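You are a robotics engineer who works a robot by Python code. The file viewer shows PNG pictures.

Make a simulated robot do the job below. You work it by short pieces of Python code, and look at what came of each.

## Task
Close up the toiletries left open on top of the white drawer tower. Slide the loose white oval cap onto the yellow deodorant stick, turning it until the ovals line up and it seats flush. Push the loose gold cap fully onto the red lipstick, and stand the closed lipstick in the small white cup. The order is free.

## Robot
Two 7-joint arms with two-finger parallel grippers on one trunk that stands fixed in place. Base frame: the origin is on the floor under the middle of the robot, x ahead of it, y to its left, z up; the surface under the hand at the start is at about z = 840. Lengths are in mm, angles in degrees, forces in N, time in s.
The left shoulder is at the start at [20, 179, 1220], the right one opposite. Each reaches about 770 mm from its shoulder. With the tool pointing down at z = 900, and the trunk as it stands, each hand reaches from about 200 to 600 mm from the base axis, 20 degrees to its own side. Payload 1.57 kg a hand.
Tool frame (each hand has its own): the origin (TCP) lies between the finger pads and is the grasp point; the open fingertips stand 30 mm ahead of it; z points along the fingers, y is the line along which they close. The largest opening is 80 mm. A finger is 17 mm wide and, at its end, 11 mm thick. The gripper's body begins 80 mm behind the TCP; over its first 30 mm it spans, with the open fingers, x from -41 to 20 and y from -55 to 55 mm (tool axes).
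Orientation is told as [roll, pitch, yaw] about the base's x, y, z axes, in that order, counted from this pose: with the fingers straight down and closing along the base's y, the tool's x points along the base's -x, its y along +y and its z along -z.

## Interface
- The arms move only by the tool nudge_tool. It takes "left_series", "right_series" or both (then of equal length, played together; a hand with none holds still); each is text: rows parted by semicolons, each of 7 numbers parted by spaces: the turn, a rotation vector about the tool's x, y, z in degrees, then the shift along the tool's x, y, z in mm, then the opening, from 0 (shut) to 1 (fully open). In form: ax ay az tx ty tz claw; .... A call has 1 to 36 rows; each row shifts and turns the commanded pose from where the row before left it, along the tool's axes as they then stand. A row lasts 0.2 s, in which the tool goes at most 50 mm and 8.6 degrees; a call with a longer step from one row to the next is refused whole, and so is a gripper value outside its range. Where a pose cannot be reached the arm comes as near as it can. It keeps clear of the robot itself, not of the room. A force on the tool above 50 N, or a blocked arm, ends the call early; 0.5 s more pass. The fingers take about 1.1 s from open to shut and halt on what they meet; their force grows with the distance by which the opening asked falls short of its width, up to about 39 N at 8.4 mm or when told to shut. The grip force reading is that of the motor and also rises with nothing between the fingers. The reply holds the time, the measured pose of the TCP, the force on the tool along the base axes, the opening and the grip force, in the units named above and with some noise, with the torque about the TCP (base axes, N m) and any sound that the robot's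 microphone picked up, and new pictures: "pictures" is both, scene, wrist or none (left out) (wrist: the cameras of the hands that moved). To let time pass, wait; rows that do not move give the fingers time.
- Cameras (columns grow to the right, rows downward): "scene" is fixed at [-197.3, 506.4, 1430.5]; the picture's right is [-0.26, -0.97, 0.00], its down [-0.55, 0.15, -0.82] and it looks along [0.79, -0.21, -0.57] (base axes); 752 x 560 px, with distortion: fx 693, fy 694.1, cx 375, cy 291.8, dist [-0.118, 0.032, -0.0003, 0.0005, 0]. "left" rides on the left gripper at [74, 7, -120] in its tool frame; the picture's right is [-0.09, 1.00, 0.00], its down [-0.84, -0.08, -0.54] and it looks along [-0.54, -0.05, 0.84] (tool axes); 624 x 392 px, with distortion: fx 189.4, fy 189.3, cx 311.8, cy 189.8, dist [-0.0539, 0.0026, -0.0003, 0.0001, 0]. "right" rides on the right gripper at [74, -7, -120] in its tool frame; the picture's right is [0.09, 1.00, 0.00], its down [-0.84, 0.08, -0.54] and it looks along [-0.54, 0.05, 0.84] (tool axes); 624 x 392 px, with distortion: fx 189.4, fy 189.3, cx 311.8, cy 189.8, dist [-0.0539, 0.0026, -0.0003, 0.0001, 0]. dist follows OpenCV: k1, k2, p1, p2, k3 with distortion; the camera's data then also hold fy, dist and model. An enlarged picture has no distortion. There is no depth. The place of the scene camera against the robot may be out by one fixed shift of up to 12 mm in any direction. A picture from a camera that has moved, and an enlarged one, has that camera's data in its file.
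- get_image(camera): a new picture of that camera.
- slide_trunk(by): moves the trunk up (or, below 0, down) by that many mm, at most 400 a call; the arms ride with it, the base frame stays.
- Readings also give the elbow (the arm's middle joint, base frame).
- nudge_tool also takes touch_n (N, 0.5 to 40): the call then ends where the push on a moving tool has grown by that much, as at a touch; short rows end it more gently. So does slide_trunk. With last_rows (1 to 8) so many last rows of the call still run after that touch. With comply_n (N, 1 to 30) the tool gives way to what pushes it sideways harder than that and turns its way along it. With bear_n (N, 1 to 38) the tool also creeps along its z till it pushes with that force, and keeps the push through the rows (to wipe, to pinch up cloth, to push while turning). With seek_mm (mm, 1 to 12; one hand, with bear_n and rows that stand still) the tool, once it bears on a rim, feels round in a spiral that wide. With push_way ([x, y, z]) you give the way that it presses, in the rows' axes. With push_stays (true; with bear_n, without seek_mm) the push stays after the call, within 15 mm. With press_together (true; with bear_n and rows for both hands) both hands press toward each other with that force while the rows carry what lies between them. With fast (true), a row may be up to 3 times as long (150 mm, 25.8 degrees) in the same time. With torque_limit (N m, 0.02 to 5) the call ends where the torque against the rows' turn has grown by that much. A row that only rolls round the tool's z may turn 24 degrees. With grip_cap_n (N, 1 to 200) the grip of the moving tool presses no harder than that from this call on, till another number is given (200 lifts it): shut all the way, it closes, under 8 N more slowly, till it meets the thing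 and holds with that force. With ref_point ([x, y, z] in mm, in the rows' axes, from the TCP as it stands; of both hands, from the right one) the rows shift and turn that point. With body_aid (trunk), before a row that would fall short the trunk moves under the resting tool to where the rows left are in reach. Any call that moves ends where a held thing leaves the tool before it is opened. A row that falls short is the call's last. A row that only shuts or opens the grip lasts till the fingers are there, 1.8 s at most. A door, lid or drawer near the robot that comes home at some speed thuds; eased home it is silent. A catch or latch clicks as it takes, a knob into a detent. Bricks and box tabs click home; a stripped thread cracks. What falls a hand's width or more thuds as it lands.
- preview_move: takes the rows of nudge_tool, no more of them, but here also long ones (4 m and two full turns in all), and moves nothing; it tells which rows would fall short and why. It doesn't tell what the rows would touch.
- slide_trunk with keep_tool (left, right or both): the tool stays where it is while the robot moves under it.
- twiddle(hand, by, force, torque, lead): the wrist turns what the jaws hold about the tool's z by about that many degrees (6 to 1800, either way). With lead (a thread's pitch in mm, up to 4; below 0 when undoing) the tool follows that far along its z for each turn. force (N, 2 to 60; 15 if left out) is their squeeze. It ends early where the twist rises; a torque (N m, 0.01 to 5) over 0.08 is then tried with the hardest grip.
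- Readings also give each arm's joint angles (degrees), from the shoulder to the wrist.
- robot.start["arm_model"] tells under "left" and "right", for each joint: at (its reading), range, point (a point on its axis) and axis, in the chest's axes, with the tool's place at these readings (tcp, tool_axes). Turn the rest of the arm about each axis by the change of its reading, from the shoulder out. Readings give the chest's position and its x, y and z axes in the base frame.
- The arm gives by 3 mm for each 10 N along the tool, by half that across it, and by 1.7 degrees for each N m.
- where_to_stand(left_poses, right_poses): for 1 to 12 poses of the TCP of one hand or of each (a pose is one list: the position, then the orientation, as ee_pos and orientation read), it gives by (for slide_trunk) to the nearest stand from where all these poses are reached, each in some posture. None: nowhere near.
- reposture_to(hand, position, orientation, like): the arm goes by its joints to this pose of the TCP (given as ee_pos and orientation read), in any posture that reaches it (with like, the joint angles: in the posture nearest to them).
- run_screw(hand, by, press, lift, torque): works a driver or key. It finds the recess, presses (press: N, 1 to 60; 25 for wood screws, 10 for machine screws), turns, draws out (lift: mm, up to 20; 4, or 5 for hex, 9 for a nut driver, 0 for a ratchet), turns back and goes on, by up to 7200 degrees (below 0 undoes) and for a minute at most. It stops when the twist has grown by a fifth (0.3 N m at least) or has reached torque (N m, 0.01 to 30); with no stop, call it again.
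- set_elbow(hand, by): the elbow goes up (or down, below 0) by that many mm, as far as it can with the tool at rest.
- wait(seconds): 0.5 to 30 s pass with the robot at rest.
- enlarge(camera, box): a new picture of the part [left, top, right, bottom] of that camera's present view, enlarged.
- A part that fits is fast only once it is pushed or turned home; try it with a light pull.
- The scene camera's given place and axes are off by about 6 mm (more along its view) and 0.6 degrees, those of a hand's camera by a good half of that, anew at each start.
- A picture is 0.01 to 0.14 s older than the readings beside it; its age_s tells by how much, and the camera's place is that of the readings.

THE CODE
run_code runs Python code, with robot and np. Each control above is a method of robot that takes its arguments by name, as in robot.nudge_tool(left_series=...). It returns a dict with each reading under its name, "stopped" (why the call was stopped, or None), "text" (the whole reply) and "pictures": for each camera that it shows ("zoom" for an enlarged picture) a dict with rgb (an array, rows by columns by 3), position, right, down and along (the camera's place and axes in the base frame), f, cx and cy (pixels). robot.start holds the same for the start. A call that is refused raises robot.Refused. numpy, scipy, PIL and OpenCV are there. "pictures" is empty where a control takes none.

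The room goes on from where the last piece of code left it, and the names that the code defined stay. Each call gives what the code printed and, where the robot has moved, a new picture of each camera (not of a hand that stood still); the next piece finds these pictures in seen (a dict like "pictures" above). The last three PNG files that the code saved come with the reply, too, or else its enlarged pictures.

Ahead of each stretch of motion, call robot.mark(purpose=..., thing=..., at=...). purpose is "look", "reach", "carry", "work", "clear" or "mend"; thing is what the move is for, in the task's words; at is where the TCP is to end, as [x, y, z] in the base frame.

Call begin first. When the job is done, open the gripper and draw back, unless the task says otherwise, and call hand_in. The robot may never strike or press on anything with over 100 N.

Request:
begin()

```text
The code runs in /workdir/runs/start0.
clock: 0.0
left_ee_pos: [395.5, 409.1, 1104.2]
left_orientation: [0.0, 0.0, 0.0]
left_ft_force: [-0.4, -0.6, 0.0]
left_torque: [0.01, 0.05, -0.01]
left_opening: 80.1
left_gripper_force: 0.0
left_joint angles: [-33.2, 120.1, 26.5, 85.2, 115.8, -82.5, 8.7]
left_elbow: [127.5, 423.7, 1338.0]
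right_ee_pos: [394.2, 74.5, 1113.8]
right_orientation: [-0.1, 0.1, -0.1]
right_ft_force: [0.3, 0.0, -0.3]
right_torque: [0.01, 0.01, -0.01]
right_opening: 80.1
right_gripper_force: 0.1
right_joint angles: [97.7, 4.8, -79.7, 80.9, -84.0, 102.0, -102.5]
right_elbow: [311.8, -177.5, 1264.2]
trunk travel left (down, up): [-273.0, 297.0]
chest position: [-0.9, -0.4, 1220.8]
chest axes: [[1.0, -0.0004, 0.0], [0.0004, 1.0, 0.0], [0.0, 0.0, 1.0]]
at 0 s; pictures: scene, right, left
```

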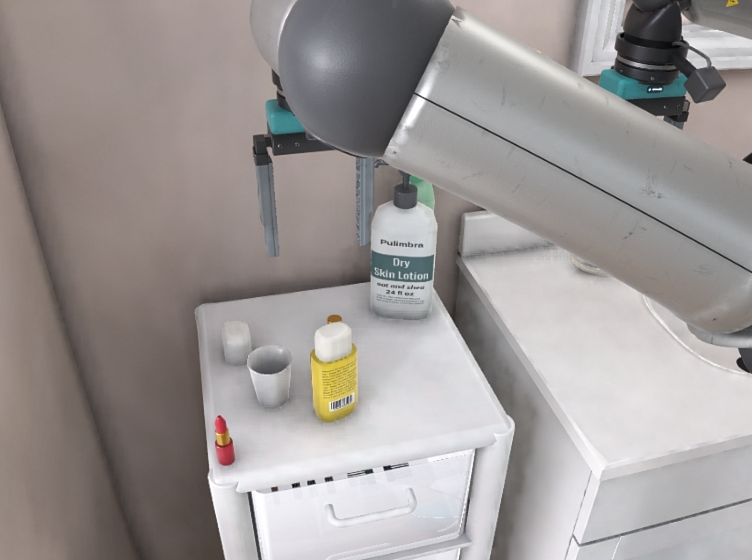

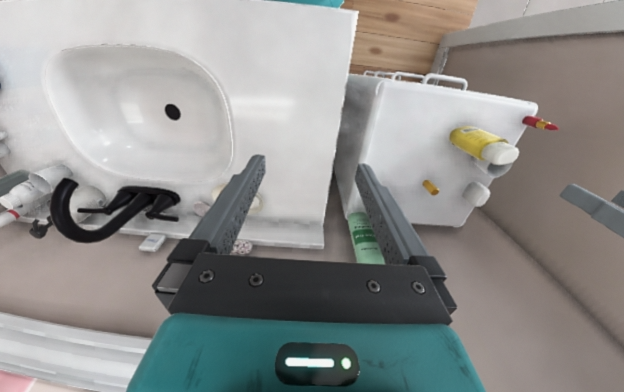

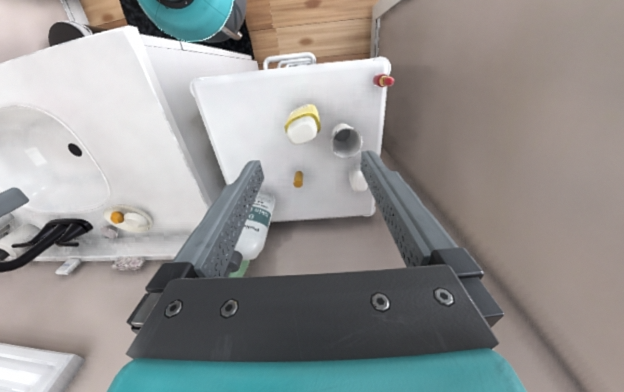

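```python
from PIL import Image
import cv2, json
print(robot.start.keys())
for k,v in robot.start['pictures'].items():
    print(k,{a:(b if a!='rgb' else b.shape) for a,b in v.items()})
print(robot.start['arm_model'])
z1=robot.enlarge(camera='scene',box=[190,290,390,480])
print(z1['text'])
print({a:(b if a!='rgb' else b.shape) for a,b in z1['pictures']['zoom'].items()})
z2=robot.enlarge(camera='left',box=[270,60,410,200])
z3=robot.enlarge(camera='right',box=[410,95,570,225])
```

```text
dict_keys(['stopped', 'text', 'clock', 'left_ee_pos', 'left_orientation', 'left_ft_force', 'left_torque', 'left_opening', 'left_gripper_force', 'left_joint angles', 'left_elbow', 'right_ee_pos', 'right_orientation', 'right_ft_force', 'right_torque', 'right_opening', 'right_gripper_force', 'right_joint angles', 'right_elbow', 'trunk travel left (down, up)', 'chest position', 'chest axes', 'pictures', 'arm_model'])
scene {'position': array([-197.3,  506.4, 1430.5]), 'right': array([-0.2566, -0.9665,  0.    ]), 'down': array([-0.5502,  0.146 , -0.8222]), 'along': array([ 0.7946, -0.2109, -0.5693]), 'f': 693.0, 'cx': 375.0, 'cy': 291.8, 'fy': 694.1, 'dist': array([-0.118 ,  0.032 , -0.0003,  0.0005,  0.    ]), 'model': 'radial', 'age_s': 0.038, 'rgb': (560, 752, 3)}
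right {'position': array([ 322.4,   67.9, 1233. ]), 'right': array([-9.030e-02,  9.959e-01, -2.000e-04]), 'down': array([0.8372, 0.076 , 0.5416]), 'along': array([ 0.5394,  0.0488, -0.8407]), 'f': 189.4, 'cx': 311.8, 'cy': 189.8, 'fy': 189.3, 'dist': array([-0.0539,  0.0026, -0.0003,  0.0001,  0.    ]), 'model': 'radial', 'age_s': 0.024, 'rgb': (392, 624, 3)}
left {'position': array([ 323.4,  416.7, 1224.7]), 'right': array([9.250e-02, 9.957e-01, 6.000e-04]), 'down': array([ 0.8369, -0.0781,  0.5416]), 'along': array([ 0.5394, -0.0496, -0.8406]), 'f': 189.4, 'cx': 311.8, 'cy': 189.8, 'fy': 189.3, 'dist': array([-0.0539,  0.0026, -0.0003,  0.0001,  0.    ]), 'model': 'radial', 'age_s': 0.048, 'rgb': (392, 624, 3)}
{'left': {'at': [-33.18, 120.08, 26.51, 85.2, 115.83, -82.48, 8.71], 'range': [[-66.0, 170.0], [-23.0, 147.0], [-147.0, 147.0], [2.0, 144.0], [-164.0, 164.0], [-115.0, 115.0], [-172.0, 172.0]], 'point': [[20.0, 113.2, 0.0], [20.0, 179.2, 0.0], [44.0, 254.8, 36.6], [127.1, 424.9, 117.4], [216.8, 436.9, 118.4], [395.9, 409.4, 94.5], [395.9, 409.4, 39.5]], 'axis': [[0.0, -1.0, 0.0], [0.837, 0.0, -0.5473], [-0.2743, -0.8653, -0.4195], [-0.0503, 0.4485, -0.8924], [-0.9799, 0.1504, 0.1308], [-0.1518, -0.9884, 0.0], [0.0, 0.0, 1.0]], 'slides': [False, False, False, False, False, False, False], 'tcp': [395.9, 409.4, -115.5], 'tool_axes': [[-1.0, 0.0003, 0.0], [0.0003, 1.0, 0.0], [0.0, 0.0, -1.0]]}, 'right': {'at': [97.72, 4.82, -79.68, 80.92, -83.98, 101.99, -102.5], 'range': [[-66.0, 170.0], [-23.0, 147.0], [-147.0, 147.0], [2.0, 144.0], [-164.0, 164.0], [-115.0, 115.0], [-172.0, 172.0]], 'point': [[20.0, -113.2, 0.0], [20.0, -179.2, 0.0], [106.3, -186.6, 11.7], [309.2, -175.9, 44.3], [354.8, -100.5, 65.1], [393.8, 74.0, 103.0], [393.8, 74.0, 48.0]], 'axis': [[0.0, -1.0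, 0.0], [0.1344, 0.0, -0.9909], [0.9874, -0.084, 0.1339], [-0.1471, -0.1785, 0.9729], [0.213, 0.9548, 0.2074], [-0.976, 0.2177, 0.0001], [-0.0001, -0.0003, -1.0]], 'slides': [False, False, False, False, False, False, False], 'tcp': [393.7, 73.9, -107.0], 'tool_axes': [[-1.0, 0.0012, 0.0001], [0.0012, 1.0, -0.0003], [-0.0001, -0.0003, -1.0]]}}
2.91 times; it has an f, cx and cy of its own
{'position': array([-197.3,  506.4, 1430.5]), 'right': array([-0.2566, -0.9665,  0.    ]), 'down': array([-0.5502,  0.146 , -0.8222]), 'along': array([ 0.7946, -0.2109, -0.5693]), 'f': 2013.5, 'cx': 627.6, 'cy': 5.0, 'age_s': 0.038, 'rgb': (561, 752, 3)}
at 0 s; pictures: 002_zoom.png, 003_zoom.png, 004_zoom.png
```

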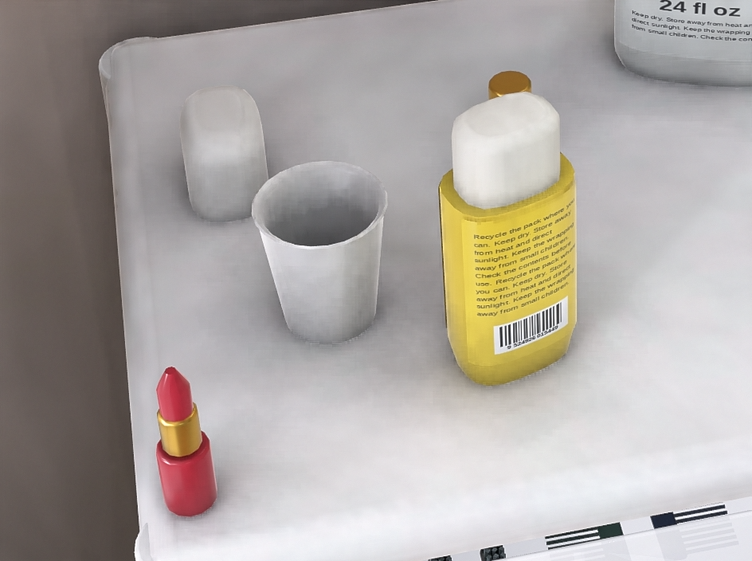

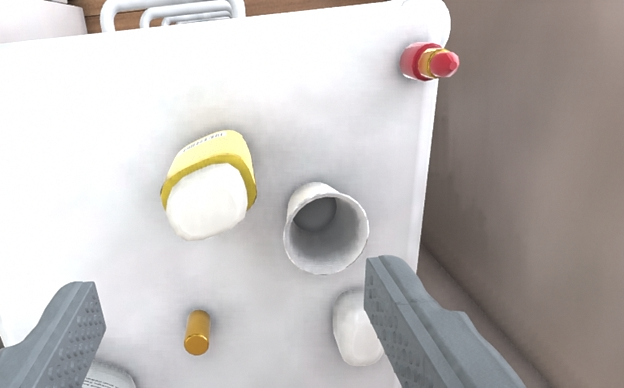

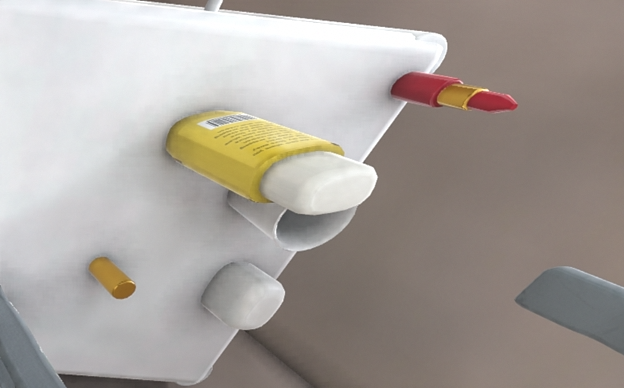

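```python
def ray(p,u,v):
    if 'dist' in p:
        K=np.array([[p['f'],0,p['cx']],[0,p.get('fy',p['f']),p['cy']],[0,0,1]])
        x,y=cv2.undistortPointsIter(np.array([[[u,v]]],float),K,np.array(p['dist']),None,None,(3,100,1e-9))[0,0]
    else:
        x=(u-p['cx'])/p['f']; y=(v-p['cy'])/p['f']
    d=x*p['right']+y*p['down']+p['along']
    return np.array(p['position'],float),d/np.linalg.norm(d)
def onz(p,u,v,z):
    o,d=ray(p,u,v); return o+d*(z-o[2])/d[2]
def proj(p,P):
    P=np.atleast_2d(np.array(P,float))-p['position']
    x=P@p['right']/(P@p['along']); y=P@p['down']/(P@p['along'])
    if 'dist' in p:
        k1,k2,p1,p2,k3=p['dist']; r2=x*x+y*y; s=1+k1*r2+k2*r2*r2+k3*r2**3
        x,y=x*s+2*p1*x*y+p2*(r2+2*x*x), y*s+p1*(r2+2*y*y)+2*p2*x*y
    return np.c_[p['f']*x+p['cx'],p.get('fy',p['f'])*y+p['cy']]
def tri(obs):
    A=np.zeros((3,3));b=np.zeros(3);R=[]
    for p,u,v in obs:
        o,d=ray(p,u,v);M=np.eye(3)-np.outer(d,d);A+=M;b+=M@o;R.append((o,M))
    X=np.linalg.solve(A,b)
    return X,[np.round(M@(X-o),1) for o,M in R]
def Z(cam,box,name=None):
    r=robot.enlarge(camera=cam,box=box)['pictures']['zoom']
    if name: Image.fromarray(r['rgb']).save(name)
    return r
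np.set_printoptions(precision=2,suppress=True)
S1=z1['pictures']['zoom'];L1=z2['pictures']['zoom'];R1=z3['pictures']['zoom']
print('lip tip',tri([(S1,171,368),(L1,455,63),(R1,517,104)]))
print('gold top',tri([(S1,510,81),(L1,196,345),(R1,124,290)]))
print('deo top',tri([(S1,506,118),(L1,205,212),(R1,343,188)]))
print('cup top',tri([(S1,320,203),(L1,326,234),(R1,316,219)]))
print('cap top',tri([(S1,219,102),(R1,262,302)]))
Sd=Z('scene',[280,305,400,425],'a.png')
Ld=Z('left',[268,92,338,152],'b.png')
Rd=Z('right',[440,115,530,180],'c.png')
```

```text
lip tip (array([351.22, 533.02, 907.39]), [array([-0.5,  1.4, -0.4]), array([ 4.1, -2.4, -0.6]), array([-3.7,  1. ,  1. ])])
gold top (array([528.41, 369.07, 879.2 ]), [array([ 0.4, -0.4,  0.7]), array([0.6, 0.8, 0.3]), array([-1.1, -0.4, -0.9])])
deo top (array([400.82, 395.58, 959.28]), [array([ 0.6, -0.1,  0.7]), array([0.9, 0.6, 0.2]), array([-1.5, -0.4, -1. ])])
cup top (array([442.36, 467.27, 897.48]), [array([0.2, 1. , 0.2]), array([ 2.5, -1. ,  0.7]), array([-2.8,  0.1, -0.9])])
cap top (array([534.22, 497.88, 882.02]), [array([-2.6, -1.6, -3.5]), array([2.6, 1.6, 3.5])])
at 0 s; pictures: a.png, b.png, c.png
```

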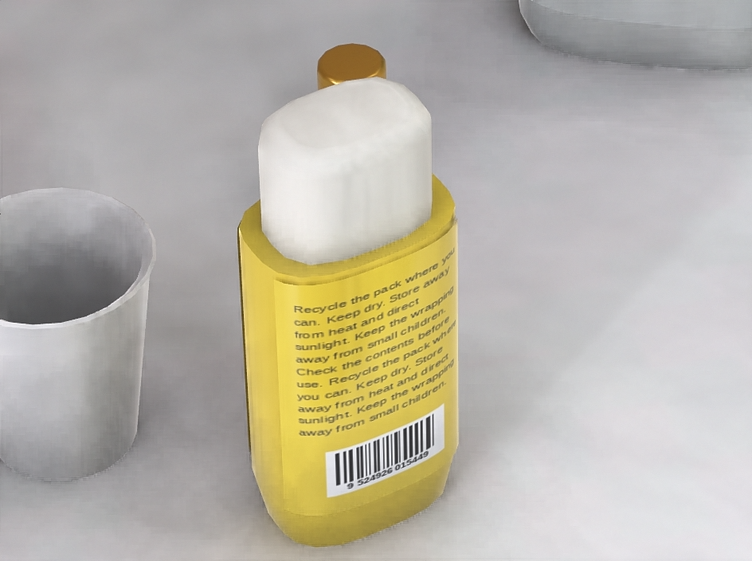

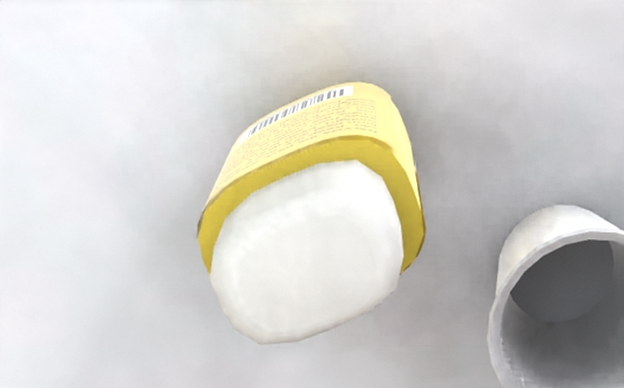

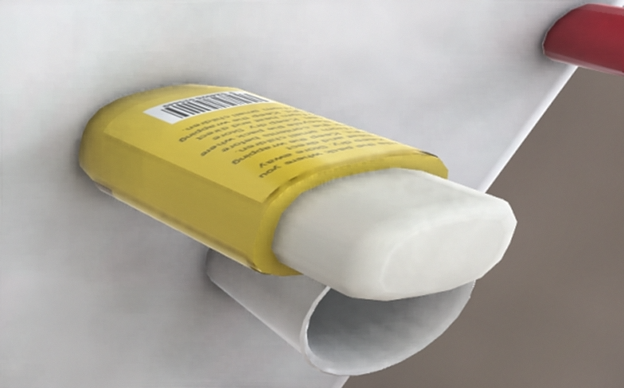

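```python
Sc=Z('scene',[200,305,300,385],'a.png')
Lc=Z('left',[325,150,395,205],'b.png')
Rc=Z('right',[445,168,510,218],'c.png')
```

```text
at 0 s; pictures: a.png, b.png, c.png
```

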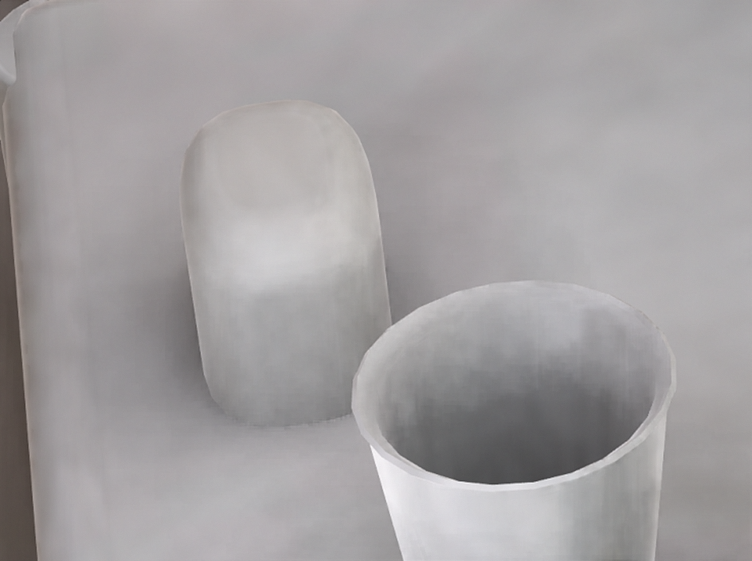

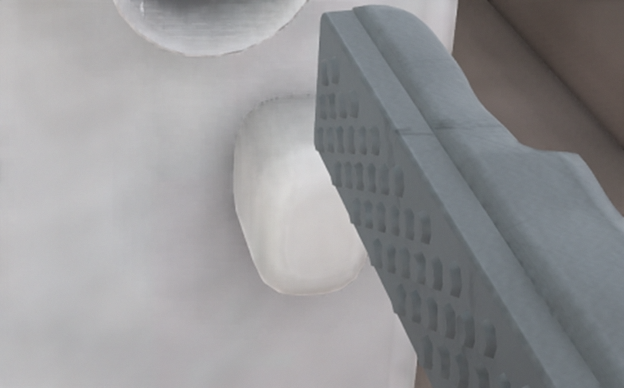

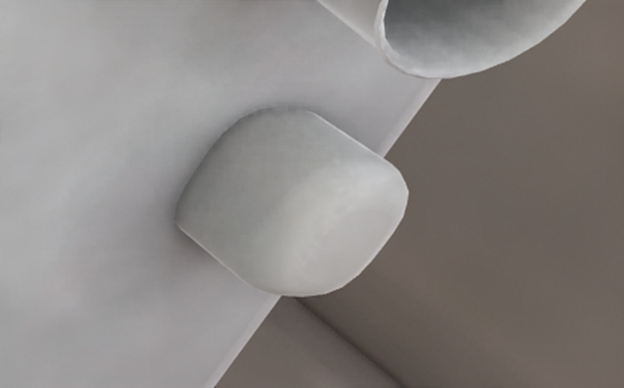

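```python
Sl=Z('scene',[180,400,280,480],'a2.png')
Ll=Z('left',[355,58,415,102],'b2.png')
Rl=Z('right',[505,100,570,145],'c2.png')
```

```text
at 0 s; pictures: a2.png, b2.png, c2.png
```

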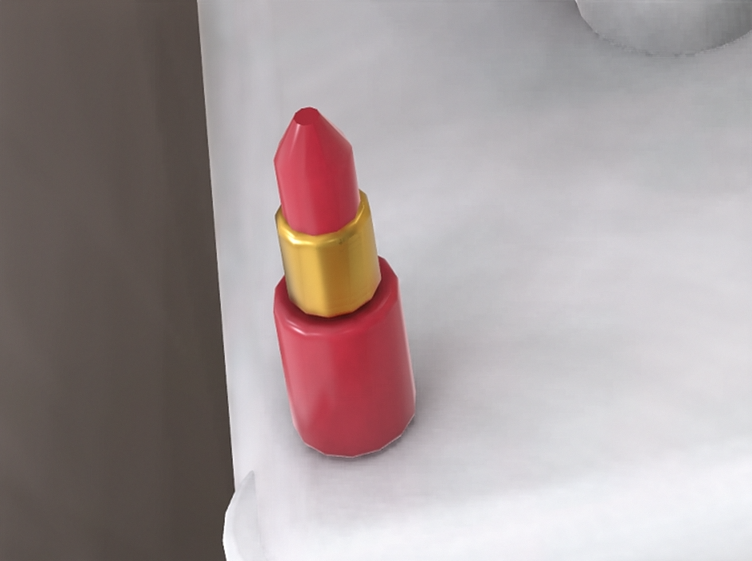

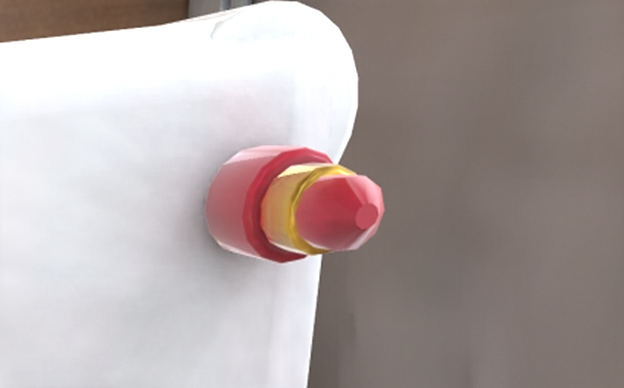

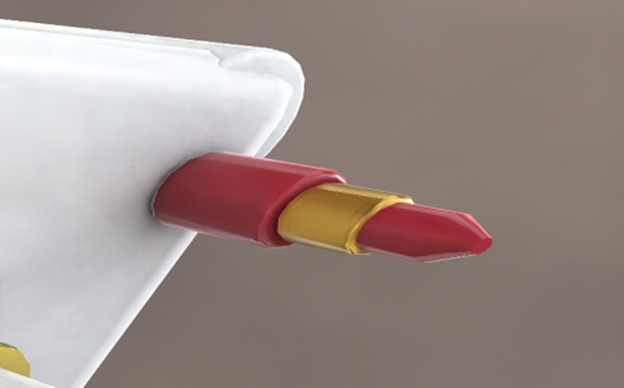

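```python
Lg=Z('left',[270,158,330,200],'b.png')
Rg=Z('right',[400,167,460,208],'c.png')
print('lip tip',tri([(Sl,306,116),(Ll,367,216),(Rl,484,244)]))
for z in (835,840,845):
    print(z,'lip base',onz(Sl,354,416,z),onz(Ll,255,198,z),onz(Rl,184,187,z))
S0=robot.start['pictures']['scene'];L0=robot.start['pictures']['left'];R0=robot.start['pictures']['right']
Image.fromarray(L0['rgb']).resize((1248,784),Image.LANCZOS).save('a.png')
for p in (Sl,Ll,Rl,Lg,Rg): print(p['f'],p['cx'],p['cy'],p['position'],p['along'])
```

```text
lip tip (array([352.37, 533.43, 906.02]), [array([-0.1,  1.3, -0. ]), array([ 4. , -1.9, -0.4]), array([-3.9,  0.6,  0.4])])
835 lip base [355.12 533.16 835.  ] [348.15 536.72 835.  ] [356.83 534.26 835.  ]
840 lip base [350.48 532.93 840.  ] [347.83 535.18 840.  ] [356.4 528.4 840. ]
845 lip base [345.84 532.71 845.  ] [347.51 533.64 845.  ] [355.97 522.55 845.  ]
4691.0 1371.9 -735.1 [-197.3  506.4 1430.5] [ 0.79 -0.21 -0.57]
1510.7 -293.2 1098.9 [ 323.4  416.7 1224.7] [ 0.54 -0.05 -0.84]
1318.4 -1434.5 717.6 [ 322.4   67.9 1233. ] [ 0.54  0.05 -0.84]
1744.7 420.9 294.5 [ 323.4  416.7 1224.7] [ 0.54 -0.05 -0.84]
1731.0 -797.2 215.4 [ 322.4   67.9 1233. ] [ 0.54  0.05 -0.84]
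at 0 s; pictures: b.png, c.png, a.png
```

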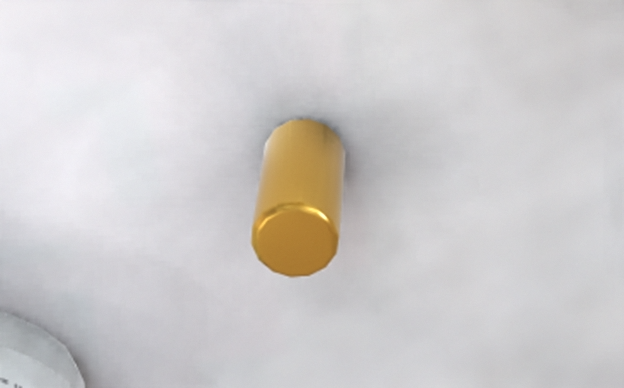

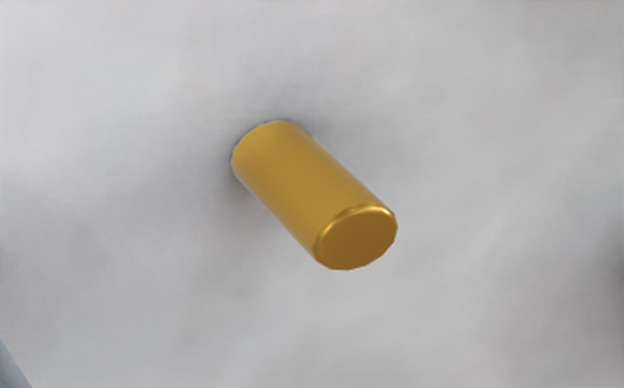

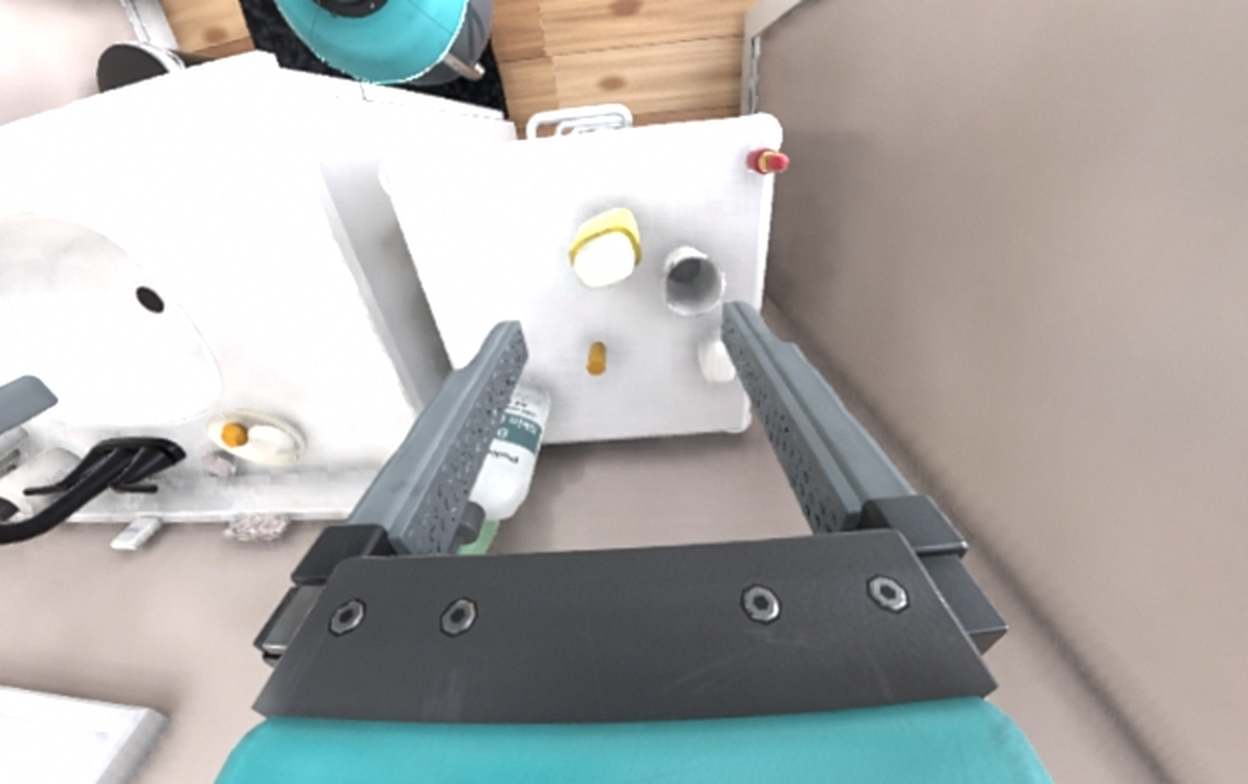

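```python
print('gold top',tri([(Lg,295,241),(Rg,356,238),(Sd,351,61)]))
print('gold top LR',tri([(Lg,295,241),(Rg,356,238)]))
print('gold base',tri([(Lg,305,154),(Rg,271,154)]))
print('gold dia',np.linalg.norm(onz(Lg,251,238,878)-onz(Lg,339,240,878)))
print('wall floor',onz(L0,372,30,0),onz(L0,371,55,0),onz(R0,440,50,0),onz(R0,428,72,0))
print('wall corner', tri([(L0,390,160),(R0,483,212)]))
for z in (200,600,900,1100):
    print(z,onz(L0,450,222,z),onz(R0,560,290,z))
o,d=ray(L0,600,375);o2,d2=ray(R0,600,325)
t=np.linalg.solve(np.c_[d[:2],-d2[:2]],(o2-o)[:2]);print('corner',o+d*t[0])
print('tower',[onz(L0,u/2,v/2,840) for u,v in [(780,120),(748,430),(385,160),(545,443)]])
print('lip base dia',np.linalg.norm(onz(Sl,274,305,870)-onz(Sl,399,285,870)))
print('lip sleeve dia',np.linalg.norm(onz(Sl,276,220,885)-onz(Sl,369,205,885)))
print('lip bullet dia',np.linalg.norm(onz(Sl,274,160,898)-onz(Sl,353,150,898)))
for z in range(840,912,5): print(z,proj(Sl,[350.5,532.9,z]))
print('cup rim',[onz(Sc,u,v,898) for u,v in [(352,400),(676,380),(530,280),(500,490)]])
print('cap',tri([(Sc,275,158),(Rc,355,235),(Lc,320,240)]))
```

```text
gold top (array([528.7 , 369.4 , 878.95]), [array([0.6, 0.8, 0.3]), array([-1.2, -0.5, -1.1]), array([ 0.6, -0.3,  0.8])])
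gold top LR (array([528.23, 368.84, 880.64]), [array([1. , 0. , 0.6]), array([-1. , -0. , -0.6])])
gold base (array([527.83, 369.01, 840.25]), [array([ 1.5, -0. ,  0.8]), array([-1.5,  0. , -0.8])])
gold dia 20.3691454749078
wall floor [165.88 742.46   0.  ] [276.96 742.61   0.  ] [146.29 754.17   0.  ] [257.92 726.94   0.  ]
wall corner (array([555.18, 569.23, 839.54]), [array([ 39.8, -10.7,  14.7]), array([-39.8,  10.7, -14.7])])
200 [1363.54 1361.13  200.  ] [2152.25 3247.    200.  ]
600 [957.51 992.46 600.  ] [1443.7  2015.98  600.  ]
900 [652.99 715.97 900.  ] [ 912.28 1092.72  900.  ]
1100 [ 449.98  531.63 1100.  ] [ 558.    477.21 1100.  ]
corner [ 772.96  870.59 1182.39]
tower [array([318.47, 552.34, 840.  ]), array([665.21, 551.56, 840.  ]), array([314.38, 200.55, 840.  ]), array([662.53, 278.06, 840.  ])]
lip base dia 19.61223383919037
lip sleeve dia 14.476218355468356
lip bullet dia 12.156346462551818
840 [[354.04 416.29]]
845 [[350.25 395.31]]
850 [[346.42 374.17]]
855 [[342.57 352.88]]
860 [[338.68 331.42]]
865 [[334.77 309.8 ]]
870 [[330.83 288.02]]
875 [[326.86 266.07]]
880 [[322.85 243.96]]
885 [[318.82 221.67]]
890 [[314.75 199.21]]
895 [[310.66 176.58]]
900 [[306.53 153.77]]
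905 [[302.37 130.78]]
910 [[298.17 107.61]]
cup rim [array([443.45, 493.77, 898.  ]), array([434.53, 439.86, 898.  ]), array([467.78, 460.19, 898.  ]), array([414.22, 472.55, 898.  ])]
cap (array([537.03, 501.03, 881.35]), [array([0.1, 1.2, 0.2]), array([1. , 0.3, 0.9]), array([-1.1, -1.5, -1.1])])
at 0 s; pictures: none, as the robot has not moved
```

```python
from scipy.optimize import least_squares
from scipy.spatial import ConvexHull
from scipy.spatial.transform import Rotation as Rot
def se(a,b,n,z,N=96):
    t=np.linspace(0,2*np.pi,N,endpoint=False);c,s=np.cos(t),np.sin(t)
    r=(np.abs(c)**n+np.abs(s)**n)**(-1/n)
    return np.c_[a*r*c,b*r*s,np.full(N,z)]
def place(P,x,y,yaw,z=0):
    return P@Rot.from_euler('z',yaw,degrees=True).as_matrix().T+[x,y,z]
def hull_d(uv,pts):
    h=ConvexHull(uv);return (np.array(pts,float)@h.equations[:,:2].T+h.equations[:,2]).max(1)
def overlay(p,curves,name,pts=None,hull=True,sc=1.5,gain=None):
    im=p['rgb'].copy()
    if gain: im=np.clip((im.astype(float)-gain[0])*255/(gain[1]-gain[0]),0,255).astype(np.uint8)
    im=cv2.resize(im,None,fx=sc,fy=sc,interpolation=cv2.INTER_CUBIC)
    for c in curves:
        uv=proj(p,c) if c.shape[1]==3 else c
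        if hull: uv=uv[ConvexHull(uv).vertices]
        cv2.polylines(im,[np.round(((uv+.5)*sc-.5)*16).astype(np.int32)],True,(0,90,255),1,cv2.LINE_AA,4)
    if pts is not None:
        for q in pts: cv2.circle(im,(int(round((q[0]+.5)*sc-.5)),int(round((q[1]+.5)*sc-.5))),2,(0,200,0),-1)
    if name: Image.fromarray(im).save(name)
    return im
capS=[(183,160),(181,200),(190,280),(205,380),(215,405),(240,423),(280,427),(330,419),(390,320),(381,240),(370,170),(355,130),(335,110),(300,100),(255,103),(220,113),(200,128)]
capR=[(176,222),(180,198),(200,165),(235,125),(265,109),(310,111),(350,135),(400,170),(408,192),(404,220),(380,255),(350,283),(325,294),(290,296),(260,289),(220,260)]
capL=[(300,95),(265,101),(243,120),(234,150),(234,195),(245,240),(262,278),(280,292),(310,295),(345,287),(362,268)]
def capmodel(a,b,n,h1,h,s):
    P=[se(a,b,n,0),se(a,b,n,h1)]
    for t in (30,60,90):
        k=1-(1-s)*(1-np.cos(np.radians(t)));P.append(se(a*k,b*k,n,h1+(h-h1)*np.sin(np.radians(t))))
    return np.vstack(P)
def res(q):
    P=place(capmodel(*q[3:9]),q[0],q[1],q[2],840);r=[]
    for i,(p,pts) in enumerate(((Sc,capS),(Rc,capR),(Lc,capL))):
        r+=list(hull_d(proj(p,P)+q[9+2*i:11+2*i],pts))
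    return np.r_[r,q[9:]/8,(q[5]-2.7)/1]
f=least_squares(res,[537,501,-5,27,17,2.7,30,41,.65,0,0,0,0,0,0]);print(f.x,np.sqrt(np.mean(f.fun**2)))
print(np.sqrt(np.diag(np.linalg.inv(f.jac.T@f.jac))))
capq=f.x
# deodorant: shoulder outer edge and neck foot
shS=[(241,225),(243,245),(255,265),(275,279),(305,284),(350,276),(400,257),(440,232),(455,210),(450,190),(436,176),(250,207)]
nkS=[(262,230),(272,248),(290,260),(312,264),(350,256),(390,243),(420,228),(431,216)]
shL=[(197,236),(203,210),(225,187),(270,160),(320,140),(355,134),(385,145),(405,172),(420,205),(425,230),(420,252),(404,271),(208,268)]
nkL=[(214,245),(225,218),(255,193),(290,175),(322,163),(357,160),(380,177)]
shR=[(254,268),(255,235),(265,203),(295,180),(350,160),(410,149),(437,156),(447,173),(280,276)]
nkR=[(273,245),(280,218),(305,195),(345,178),(395,167),(420,170)]
def res(q):
    A=place(se(q[3],q[4],q[5],q[6]),*q[:3]);B=place(se(q[7],q[8],q[5],q[6]+1),*q[:3]);r=[]
    for i,(p,a,b) in enumerate(((Sd,shS,nkS),(Rd,shR,nkR),(Ld,shL,nkL))):
        o=q[9+2*i:11+2*i]
        r+=list(hull_d(proj(p,A)+o,a))+list(hull_d(proj(p,B)+o,b))
    return np.r_[r,q[9:]/8]
f=least_squares(res,[401,396,-65,27,17,2.7,928,23,13,0,0,0,0,0,0]);print(f.x,np.sqrt(np.mean(f.fun**2)))
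print(np.sqrt(np.diag(np.linalg.inv(f.jac.T@f.jac))))
deoq=f.x
print('lotion',onz(S0,371,312,840),onz(S0,432,315,840),tri([(S0,405,188),(L0,236,261)]),onz(L0,275,198,840))
print('green',onz(R0,357,214,840))
Sx=Z('scene',[560,0,752,150],'a.png');Sy=Z('scene',[230,60,470,330],'b.png')
```

```text
[539.23 499.87  -0.88  26.08  18.02   3.    31.    42.35   0.6   -1.11
  14.99  -4.5   -0.41   5.89  -7.37] 1.2714758441180478
[1.48 1.16 0.42 0.17 0.08 0.08 0.64 0.76 0.07 6.34 4.69 3.78 3.79 3.61
 4.03]
[399.05 394.68 -73.25  26.63  18.83   2.86 932.07  21.45  14.11  -6.35
  10.89 -13.96  18.44   3.9   -6.7 ] 2.0237514940140424
[1.21 1.2  0.39 0.12 0.15 0.06 1.21 0.14 0.15 5.02 4.99 5.41 4.07 5.07
 5.22]
lotion [579.18 306.26 840.  ] [549.79 223.84 840.  ] (array([ 586.87,  259.52, 1024.18]), [array([-0.5,  2.1, -2.2]), array([ 0.5, -2.1,  2.2])]) [585.95 300.48 840.  ]
green [641.01 219.33 840.  ]
at 0 s; pictures: a.png, b.png
```

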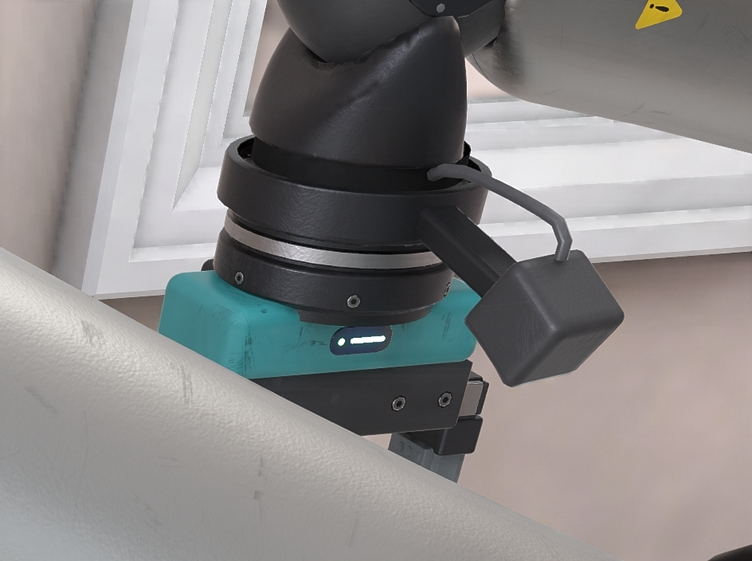

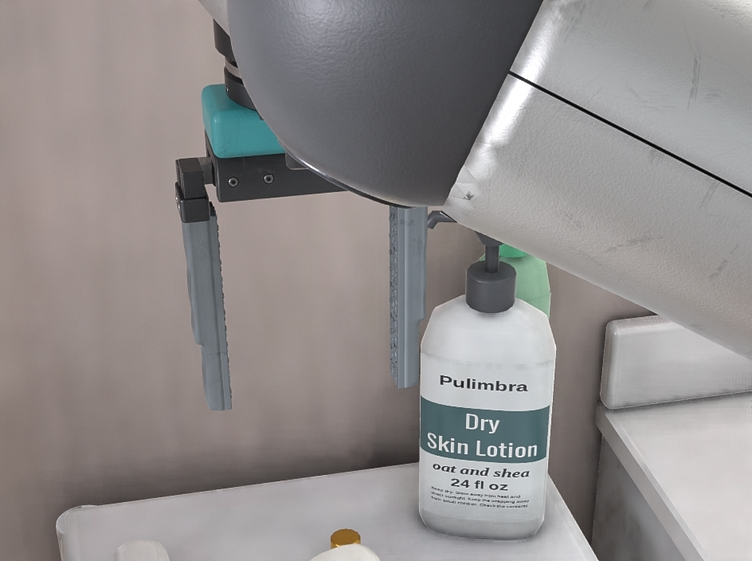

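```python
from scipy.spatial.transform import Slerp
from scipy.interpolate import CubicSpline, PchipInterpolator
R00=np.diag([-1.,1,-1])
def Rori(o): return Rot.from_euler('xyz',o,degrees=True).as_matrix()@R00
def ori(R): return Rot.from_matrix(R@R00.T).as_euler('xyz',degrees=True)
print(Rori([0,-22,-1])[:,2])
def pose(r,h='left'): return np.array(r[h+'_ee_pos'],float),Rori(r[h+'_orientation'])
def torows(p,R,seq):
    out=[]
    for q,Q,g in seq:
        rv=Rot.from_matrix(R.T@Q).as_rotvec(degrees=True);t=R.T@(q-p)
        out.append(' '.join('%.3f'%v for v in (*rv,*t))+' %.4f'%g);p,R=q,Q
    return '; '.join(out)
def path(p,R,g,wps,n,ease=True):
    P=np.array([p]+[w[0] for w in wps],float);Rs=[R]+[w[1] for w in wps];G=np.array([g]+[w[2] for w in wps],float)
    d=np.linalg.norm(np.diff(P,axis=0),axis=1)
    a=np.array([np.degrees(Rot.from_matrix(Rs[i].T@Rs[i+1]).magnitude()) for i in range(len(d))])
    s=np.r_[0,np.cumsum(np.hypot(d,3*a)+1e-6)];s/=s[-1]
    O=np.unwrap(np.array([ori(x) for x in Rs]),axis=0,period=360)
    t=np.arange(1,n+1)/n
    u=(0.75*(1-np.cos(np.pi*t))/2+0.25*t) if ease else t
    Pi=PchipInterpolator(s,P)(u);Oi=PchipInterpolator(s,O)(u);Gi=np.clip(np.interp(u,s,G),0,1)
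    return [(Pi[i],Rori(Oi[i]),Gi[i]) for i in range(n)]
for th in (15,20,22,25,30):
    o=[0,-th,-1];tcp=np.array([539,500,864])-Rori(o)[:,2]*18
    print(th,tcp,robot.where_to_stand(left_poses=[list(tcp)+o])['text'])
for o in ([0,0,0],[0,0,20],[0,-8,20]):
    print(o,robot.where_to_stand(left_poses=[[528,369,897]+o])['text'])
am=robot.start['arm_model']['left']
def fk(q,chest=(0,0,1220.8)):
    pts=np.array(am['point']+[am['tcp']],float);ax=np.array(am['axis'],float);T=np.array(am['tool_axes'],float).T
    for i in range(7):
        Q=Rot.from_rotvec(ax[i]/np.linalg.norm(ax[i])*np.radians(q[i]-am['at'][i])).as_matrix()
        pts[i+1:]=(pts[i+1:]-pts[i])@Q.T+pts[i];ax[i+1:]=ax[i+1:]@Q.T;T=Q@T
    return pts+chest,T
for e in (2,10,20,30,40,50,60):
    q=list(am['at']);q[3]=e;P,_=fk(q);print(e,np.linalg.norm(P[5]-P[1]))
```

```text
[ 0.37 -0.01 -0.93]
15 [534.34 500.08 881.39] by: None
20 [532.84 500.11 880.91] by: None
22 [532.26 500.12 880.69] by: None
25 [531.39 500.13 880.31] by: -100.0
30 [530.   500.16 879.59] by: -100.0
[0, 0, 0] by: None
[0, 0, 20] by: None
[0, -8, 20] by: -100.0
2 560.8697665959043
10 562.7773093602062
20 561.3123841506304
30 555.5823819234779
40 545.6311266895649
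50 531.5347492765246
60 513.4011445666865
at 0 s; pictures: scene
```

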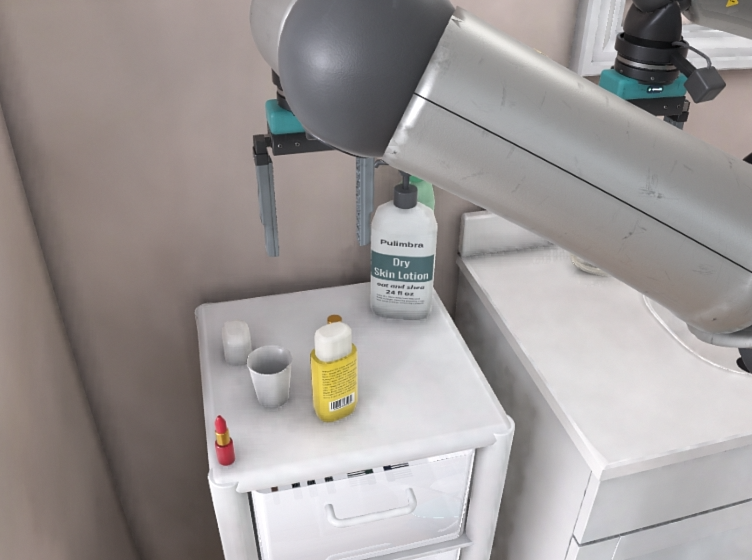

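```python
print('counter',tri([(S0,600,467),(L0,137,27),(R0,358,12)]))
for i in range(3):
    g=robot.get_image(camera='left');p=g['pictures']['left'];print(list(g.keys()),p['position'],p['along']*100,p['right']*100)
robot.mark(purpose='reach',thing='white oval cap',at=[530,500,879])
r=robot.slide_trunk(by=-95);print(r['text'])
def ZP(cam,P,w=52,name=None,full=None):
    p=full or robot.get_image(camera=cam)['pictures'][cam]
    u,v=proj(p,P)[0];H,W=p['rgb'].shape[:2];h=w*H/W
    u=np.clip(u,w,W-w);v=np.clip(v,h,H-h)
    return Z(cam,[int(u-w),int(v-h),int(u+w),int(v+h)],name)
Ld2=ZP('left',[399,395,935],50,'a.png')
Ll2=ZP('left',[350,534,875],40,'b.png')
Lg2=ZP('left',[528,369,860],32,'c.png')
r2=r
```

```text
counter (array([229.35, 134.9 , 841.16]), [array([-1.2,  0.1, -1. ]), array([ 4.7, -1.6, -0.1]), array([-3.5,  1.4,  1. ])])
['stopped', 'text', 'taken', 'pictures'] [ 323.4  416.7 1224.7] [ 53.94  -4.96 -84.06] [ 9.25 99.57  0.06]
['stopped', 'text', 'taken', 'pictures'] [ 323.4  416.7 1224.7] [ 53.94  -4.96 -84.06] [ 9.25 99.57  0.06]
['stopped', 'text', 'taken', 'pictures'] [ 323.4  416.7 1224.7] [ 53.94  -4.96 -84.06] [ 9.25 99.57  0.06]
clock: 1.7
left_ee_pos: [396.8, 408.3, 1010.8]
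left_orientation: [0.0, 0.0, -0.1]
left_ft_force: [0.0, 0.1, 0.1]
left_torque: [0.01, 0.01, -0.01]
left_opening: 80.1
left_gripper_force: 0.1
left_joint angles: [-33.0, 120.2, 26.3, 85.1, 116.0, -82.5, 8.6]
left_elbow: [129.0, 426.1, 1241.7]
right_ee_pos: [394.0, 73.0, 1019.7]
right_orientation: [-0.1, 0.1, -0.1]
right_ft_force: [-0.7, 0.7, -0.3]
right_torque: [0.01, 0.03, -0.01]
right_opening: 80.1
right_gripper_force: 0.1
right_joint angles: [97.9, 4.8, -79.7, 80.9, -83.8, 102.0, -102.5]
right_elbow: [308.7, -177.5, 1172.4]
trunk travel left (down, up): [-178.0, 392.0]
chest position: [-0.1, 0.3, 1124.6]
chest axes: [[1.0, 0.0, 0.0001], [0.0, 1.0, 0.0001], [-0.0001, -0.0001, 1.0]]
at 2 s; pictures: scene, right, left, a.png, b.png, c.png
```

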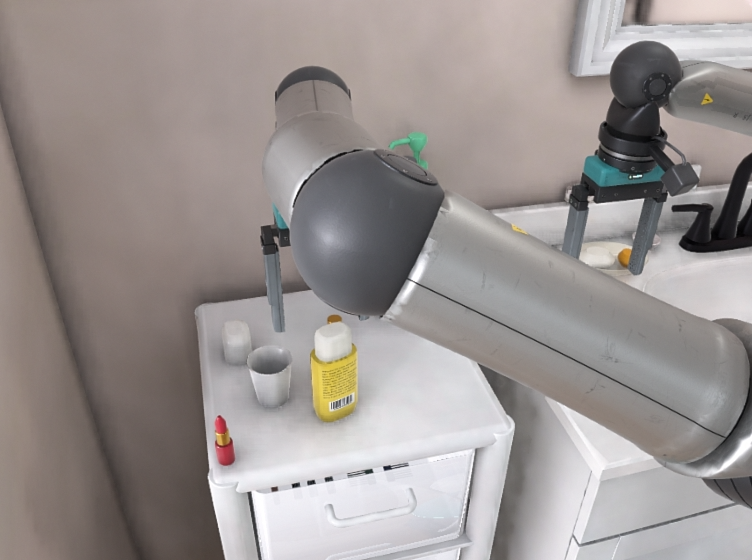

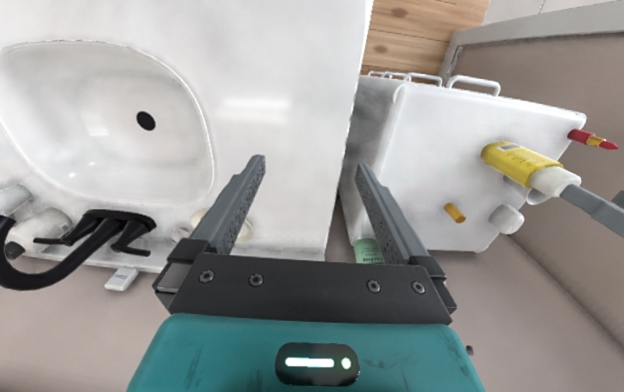

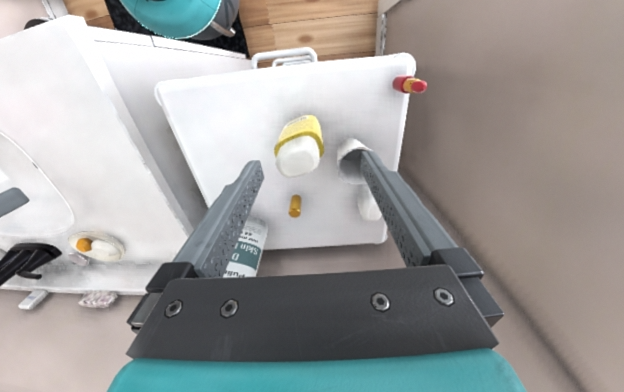

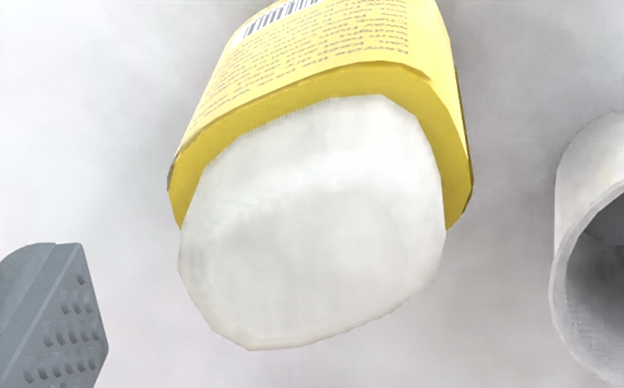

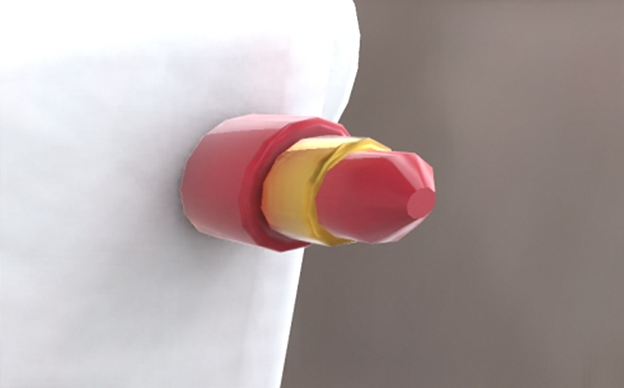

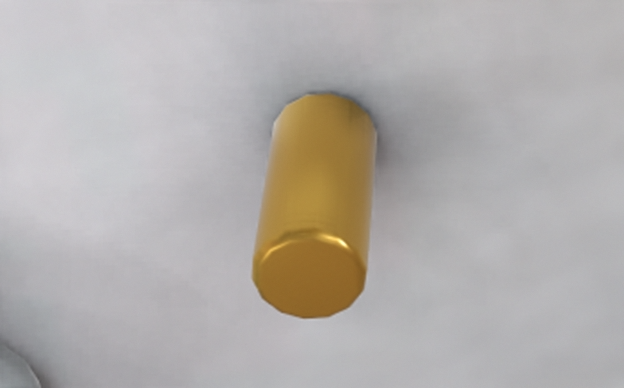

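```python
L2=seen['left'];R2=seen['right']
for p in (L0,Ld2,L2,R0,R2): print(p['position'],p['right']*100,p['down']*100,p['along']*100)
Lf1=Z('left',[205,145,305,208],'a.png');Lf2=Z('left',[335,135,435,198],'b.png')
Rd2=Z('right',[470,120,624,235],'c.png')
Rl2=Z('right',[560,115,624,160]);Rg2=Z('right',[425,193,485,231])
```

```text
[ 323.4  416.7 1224.7] [ 9.25 99.57  0.06] [83.69 -7.81 54.16] [ 53.94  -4.96 -84.06]
[ 322.5  417.  1130.5] [ 9.25 99.58  0.07] [83.64 -7.8  54.25] [ 54.03  -4.96 -84.  ]
[ 322.5  417.  1130.5] [ 9.25 99.58  0.07] [83.64 -7.8  54.25] [ 54.03  -4.96 -84.  ]
[ 322.4   67.9 1233. ] [-9.03 99.59 -0.02] [83.72  7.6  54.16] [ 53.94   4.88 -84.07]
[ 319.7   68.  1140. ] [-9.04 99.59  0.01] [83.73  7.59 54.14] [ 53.91   4.9  -84.08]
at 2 s; pictures: a.png, b.png, c.png
```

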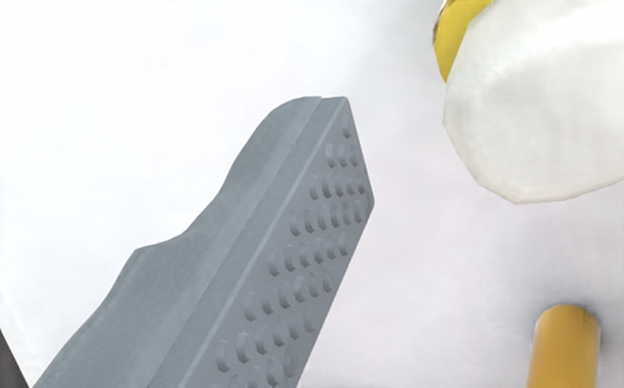

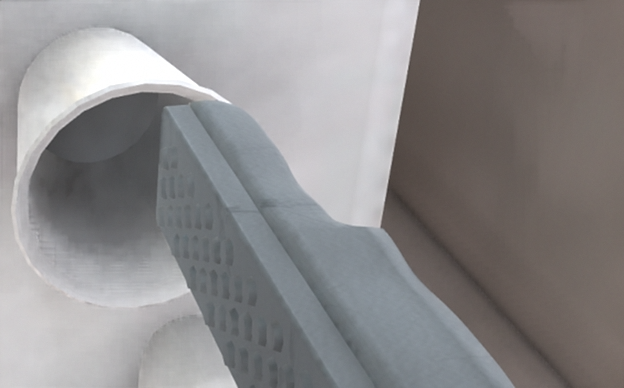

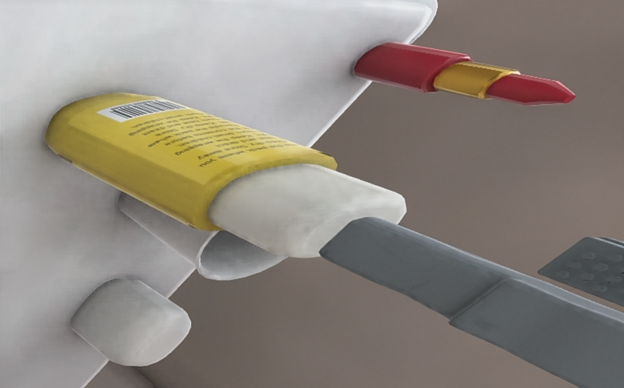

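```python
Rct=np.array([R00.T@((L0[k]+L2[k])/2) for k in ('right','down','along')]).T
u_,s_,v_=np.linalg.svd(Rct);Rct=u_@v_;print(Rct*100)
tct=np.array([74.,7,-120])
def intool(p):
    q=dict(p);q['position']=tct.copy();q['right'],q['down'],q['along']=Rct.T;return q
for p,pts in ((Lf1,[(346,97),(373,204)]),(Lf2,[(163,107),(157,218)]),(Lc,[(322,14),(315,147)])):
    for q in pts: print(onz(intool(p),*q,30))
cmd=[np.array([396.3,409.2,1010.0]),Rori([0,0,0]),1.0]
Rcap=Rori([0,-26,-1]);gp=np.array([538.5,500.5,861])-Rcap[:,2]*20
pre=gp-Rcap[:,2]*58
print(gp,pre)
seq=path(*cmd,[([440,455,1005],Rori([0,-11,-.5]),.95),([480,494,972],Rori([0,-22,-1]),.85),(pre,Rcap,.8)],12)
rows=torows(cmd[0],cmd[1],seq)
for s in seq: print(s[0],ori(s[1]),s[0]+s[1]@[0,-45,30])
print(robot.preview_move(left_series=rows)['text'])
print(robot.preview_move(left_series=rows+'; 0 0 0 0 0 30 .8; 0 0 0 0 0 30 .8')['text'])
```

```text
[[ -9.25 -83.67 -53.98]
 [ 99.57  -7.81  -4.96]
 [ -0.06 -54.21  84.03]]
[ 11.84 -43.57  30.  ]
[ -5.55 -43.73  30.  ]
[11.75 43.31 30.  ]
[-5.51 43.3  30.  ]
[11.55 43.3  30.  ]
[-6.28 43.31 30.  ]
[529.73 500.65 878.98] [504.31 501.1  931.11]
[ 400.46  413.68 1009.95] [ 0.   -1.01 -0.05] [400.95 368.68 979.95]
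[ 407.6   421.31 1009.63] [ 0.   -2.76 -0.13] [408.94 376.31 979.66]
[ 417.26  431.55 1008.75] [ 0.   -5.16 -0.23] [419.78 386.54 978.87]
[ 428.81  443.59 1007.11] [ 0.   -8.09 -0.37] [432.75 398.56 977.41]
[ 441.47  456.5  1004.65] [  0.   -11.39  -0.52] [446.98 411.45 975.24]
[454.46 470.95 997.89] [  0.   -15.13  -0.71] [461.73 425.86 968.93]
[467.03 484.54 986.48] [  0.   -18.82  -0.91] [476.   439.4  958.09]
[478.47 493.29 973.77] [  0.   -21.68  -1.  ] [488.77 448.1  945.89]
[488.19 497.37 960.89] [  0.   -23.57  -1.  ] [499.4  452.17 933.4 ]
[495.85 499.9  947.85] [  0.   -24.86  -1.  ] [507.68 454.69 920.63]
[501.25 500.92 937.39] [  0.   -25.63  -1.  ] [513.44 455.7  910.35]
[504.31 501.1  931.11] [  0. -26.  -1.] [516.68 455.87 904.14]
every row is in reach
left hand would fall short: row 14 (row 14: joint 1, 5 at its end (1 is at the shoulder); short by 4.0 mm and 0.0 degrees; another posture of the arm reaches the last pose; with body_aid the robot looks for a place from which the rows are in reach)
at 2 s; pictures: scene
```

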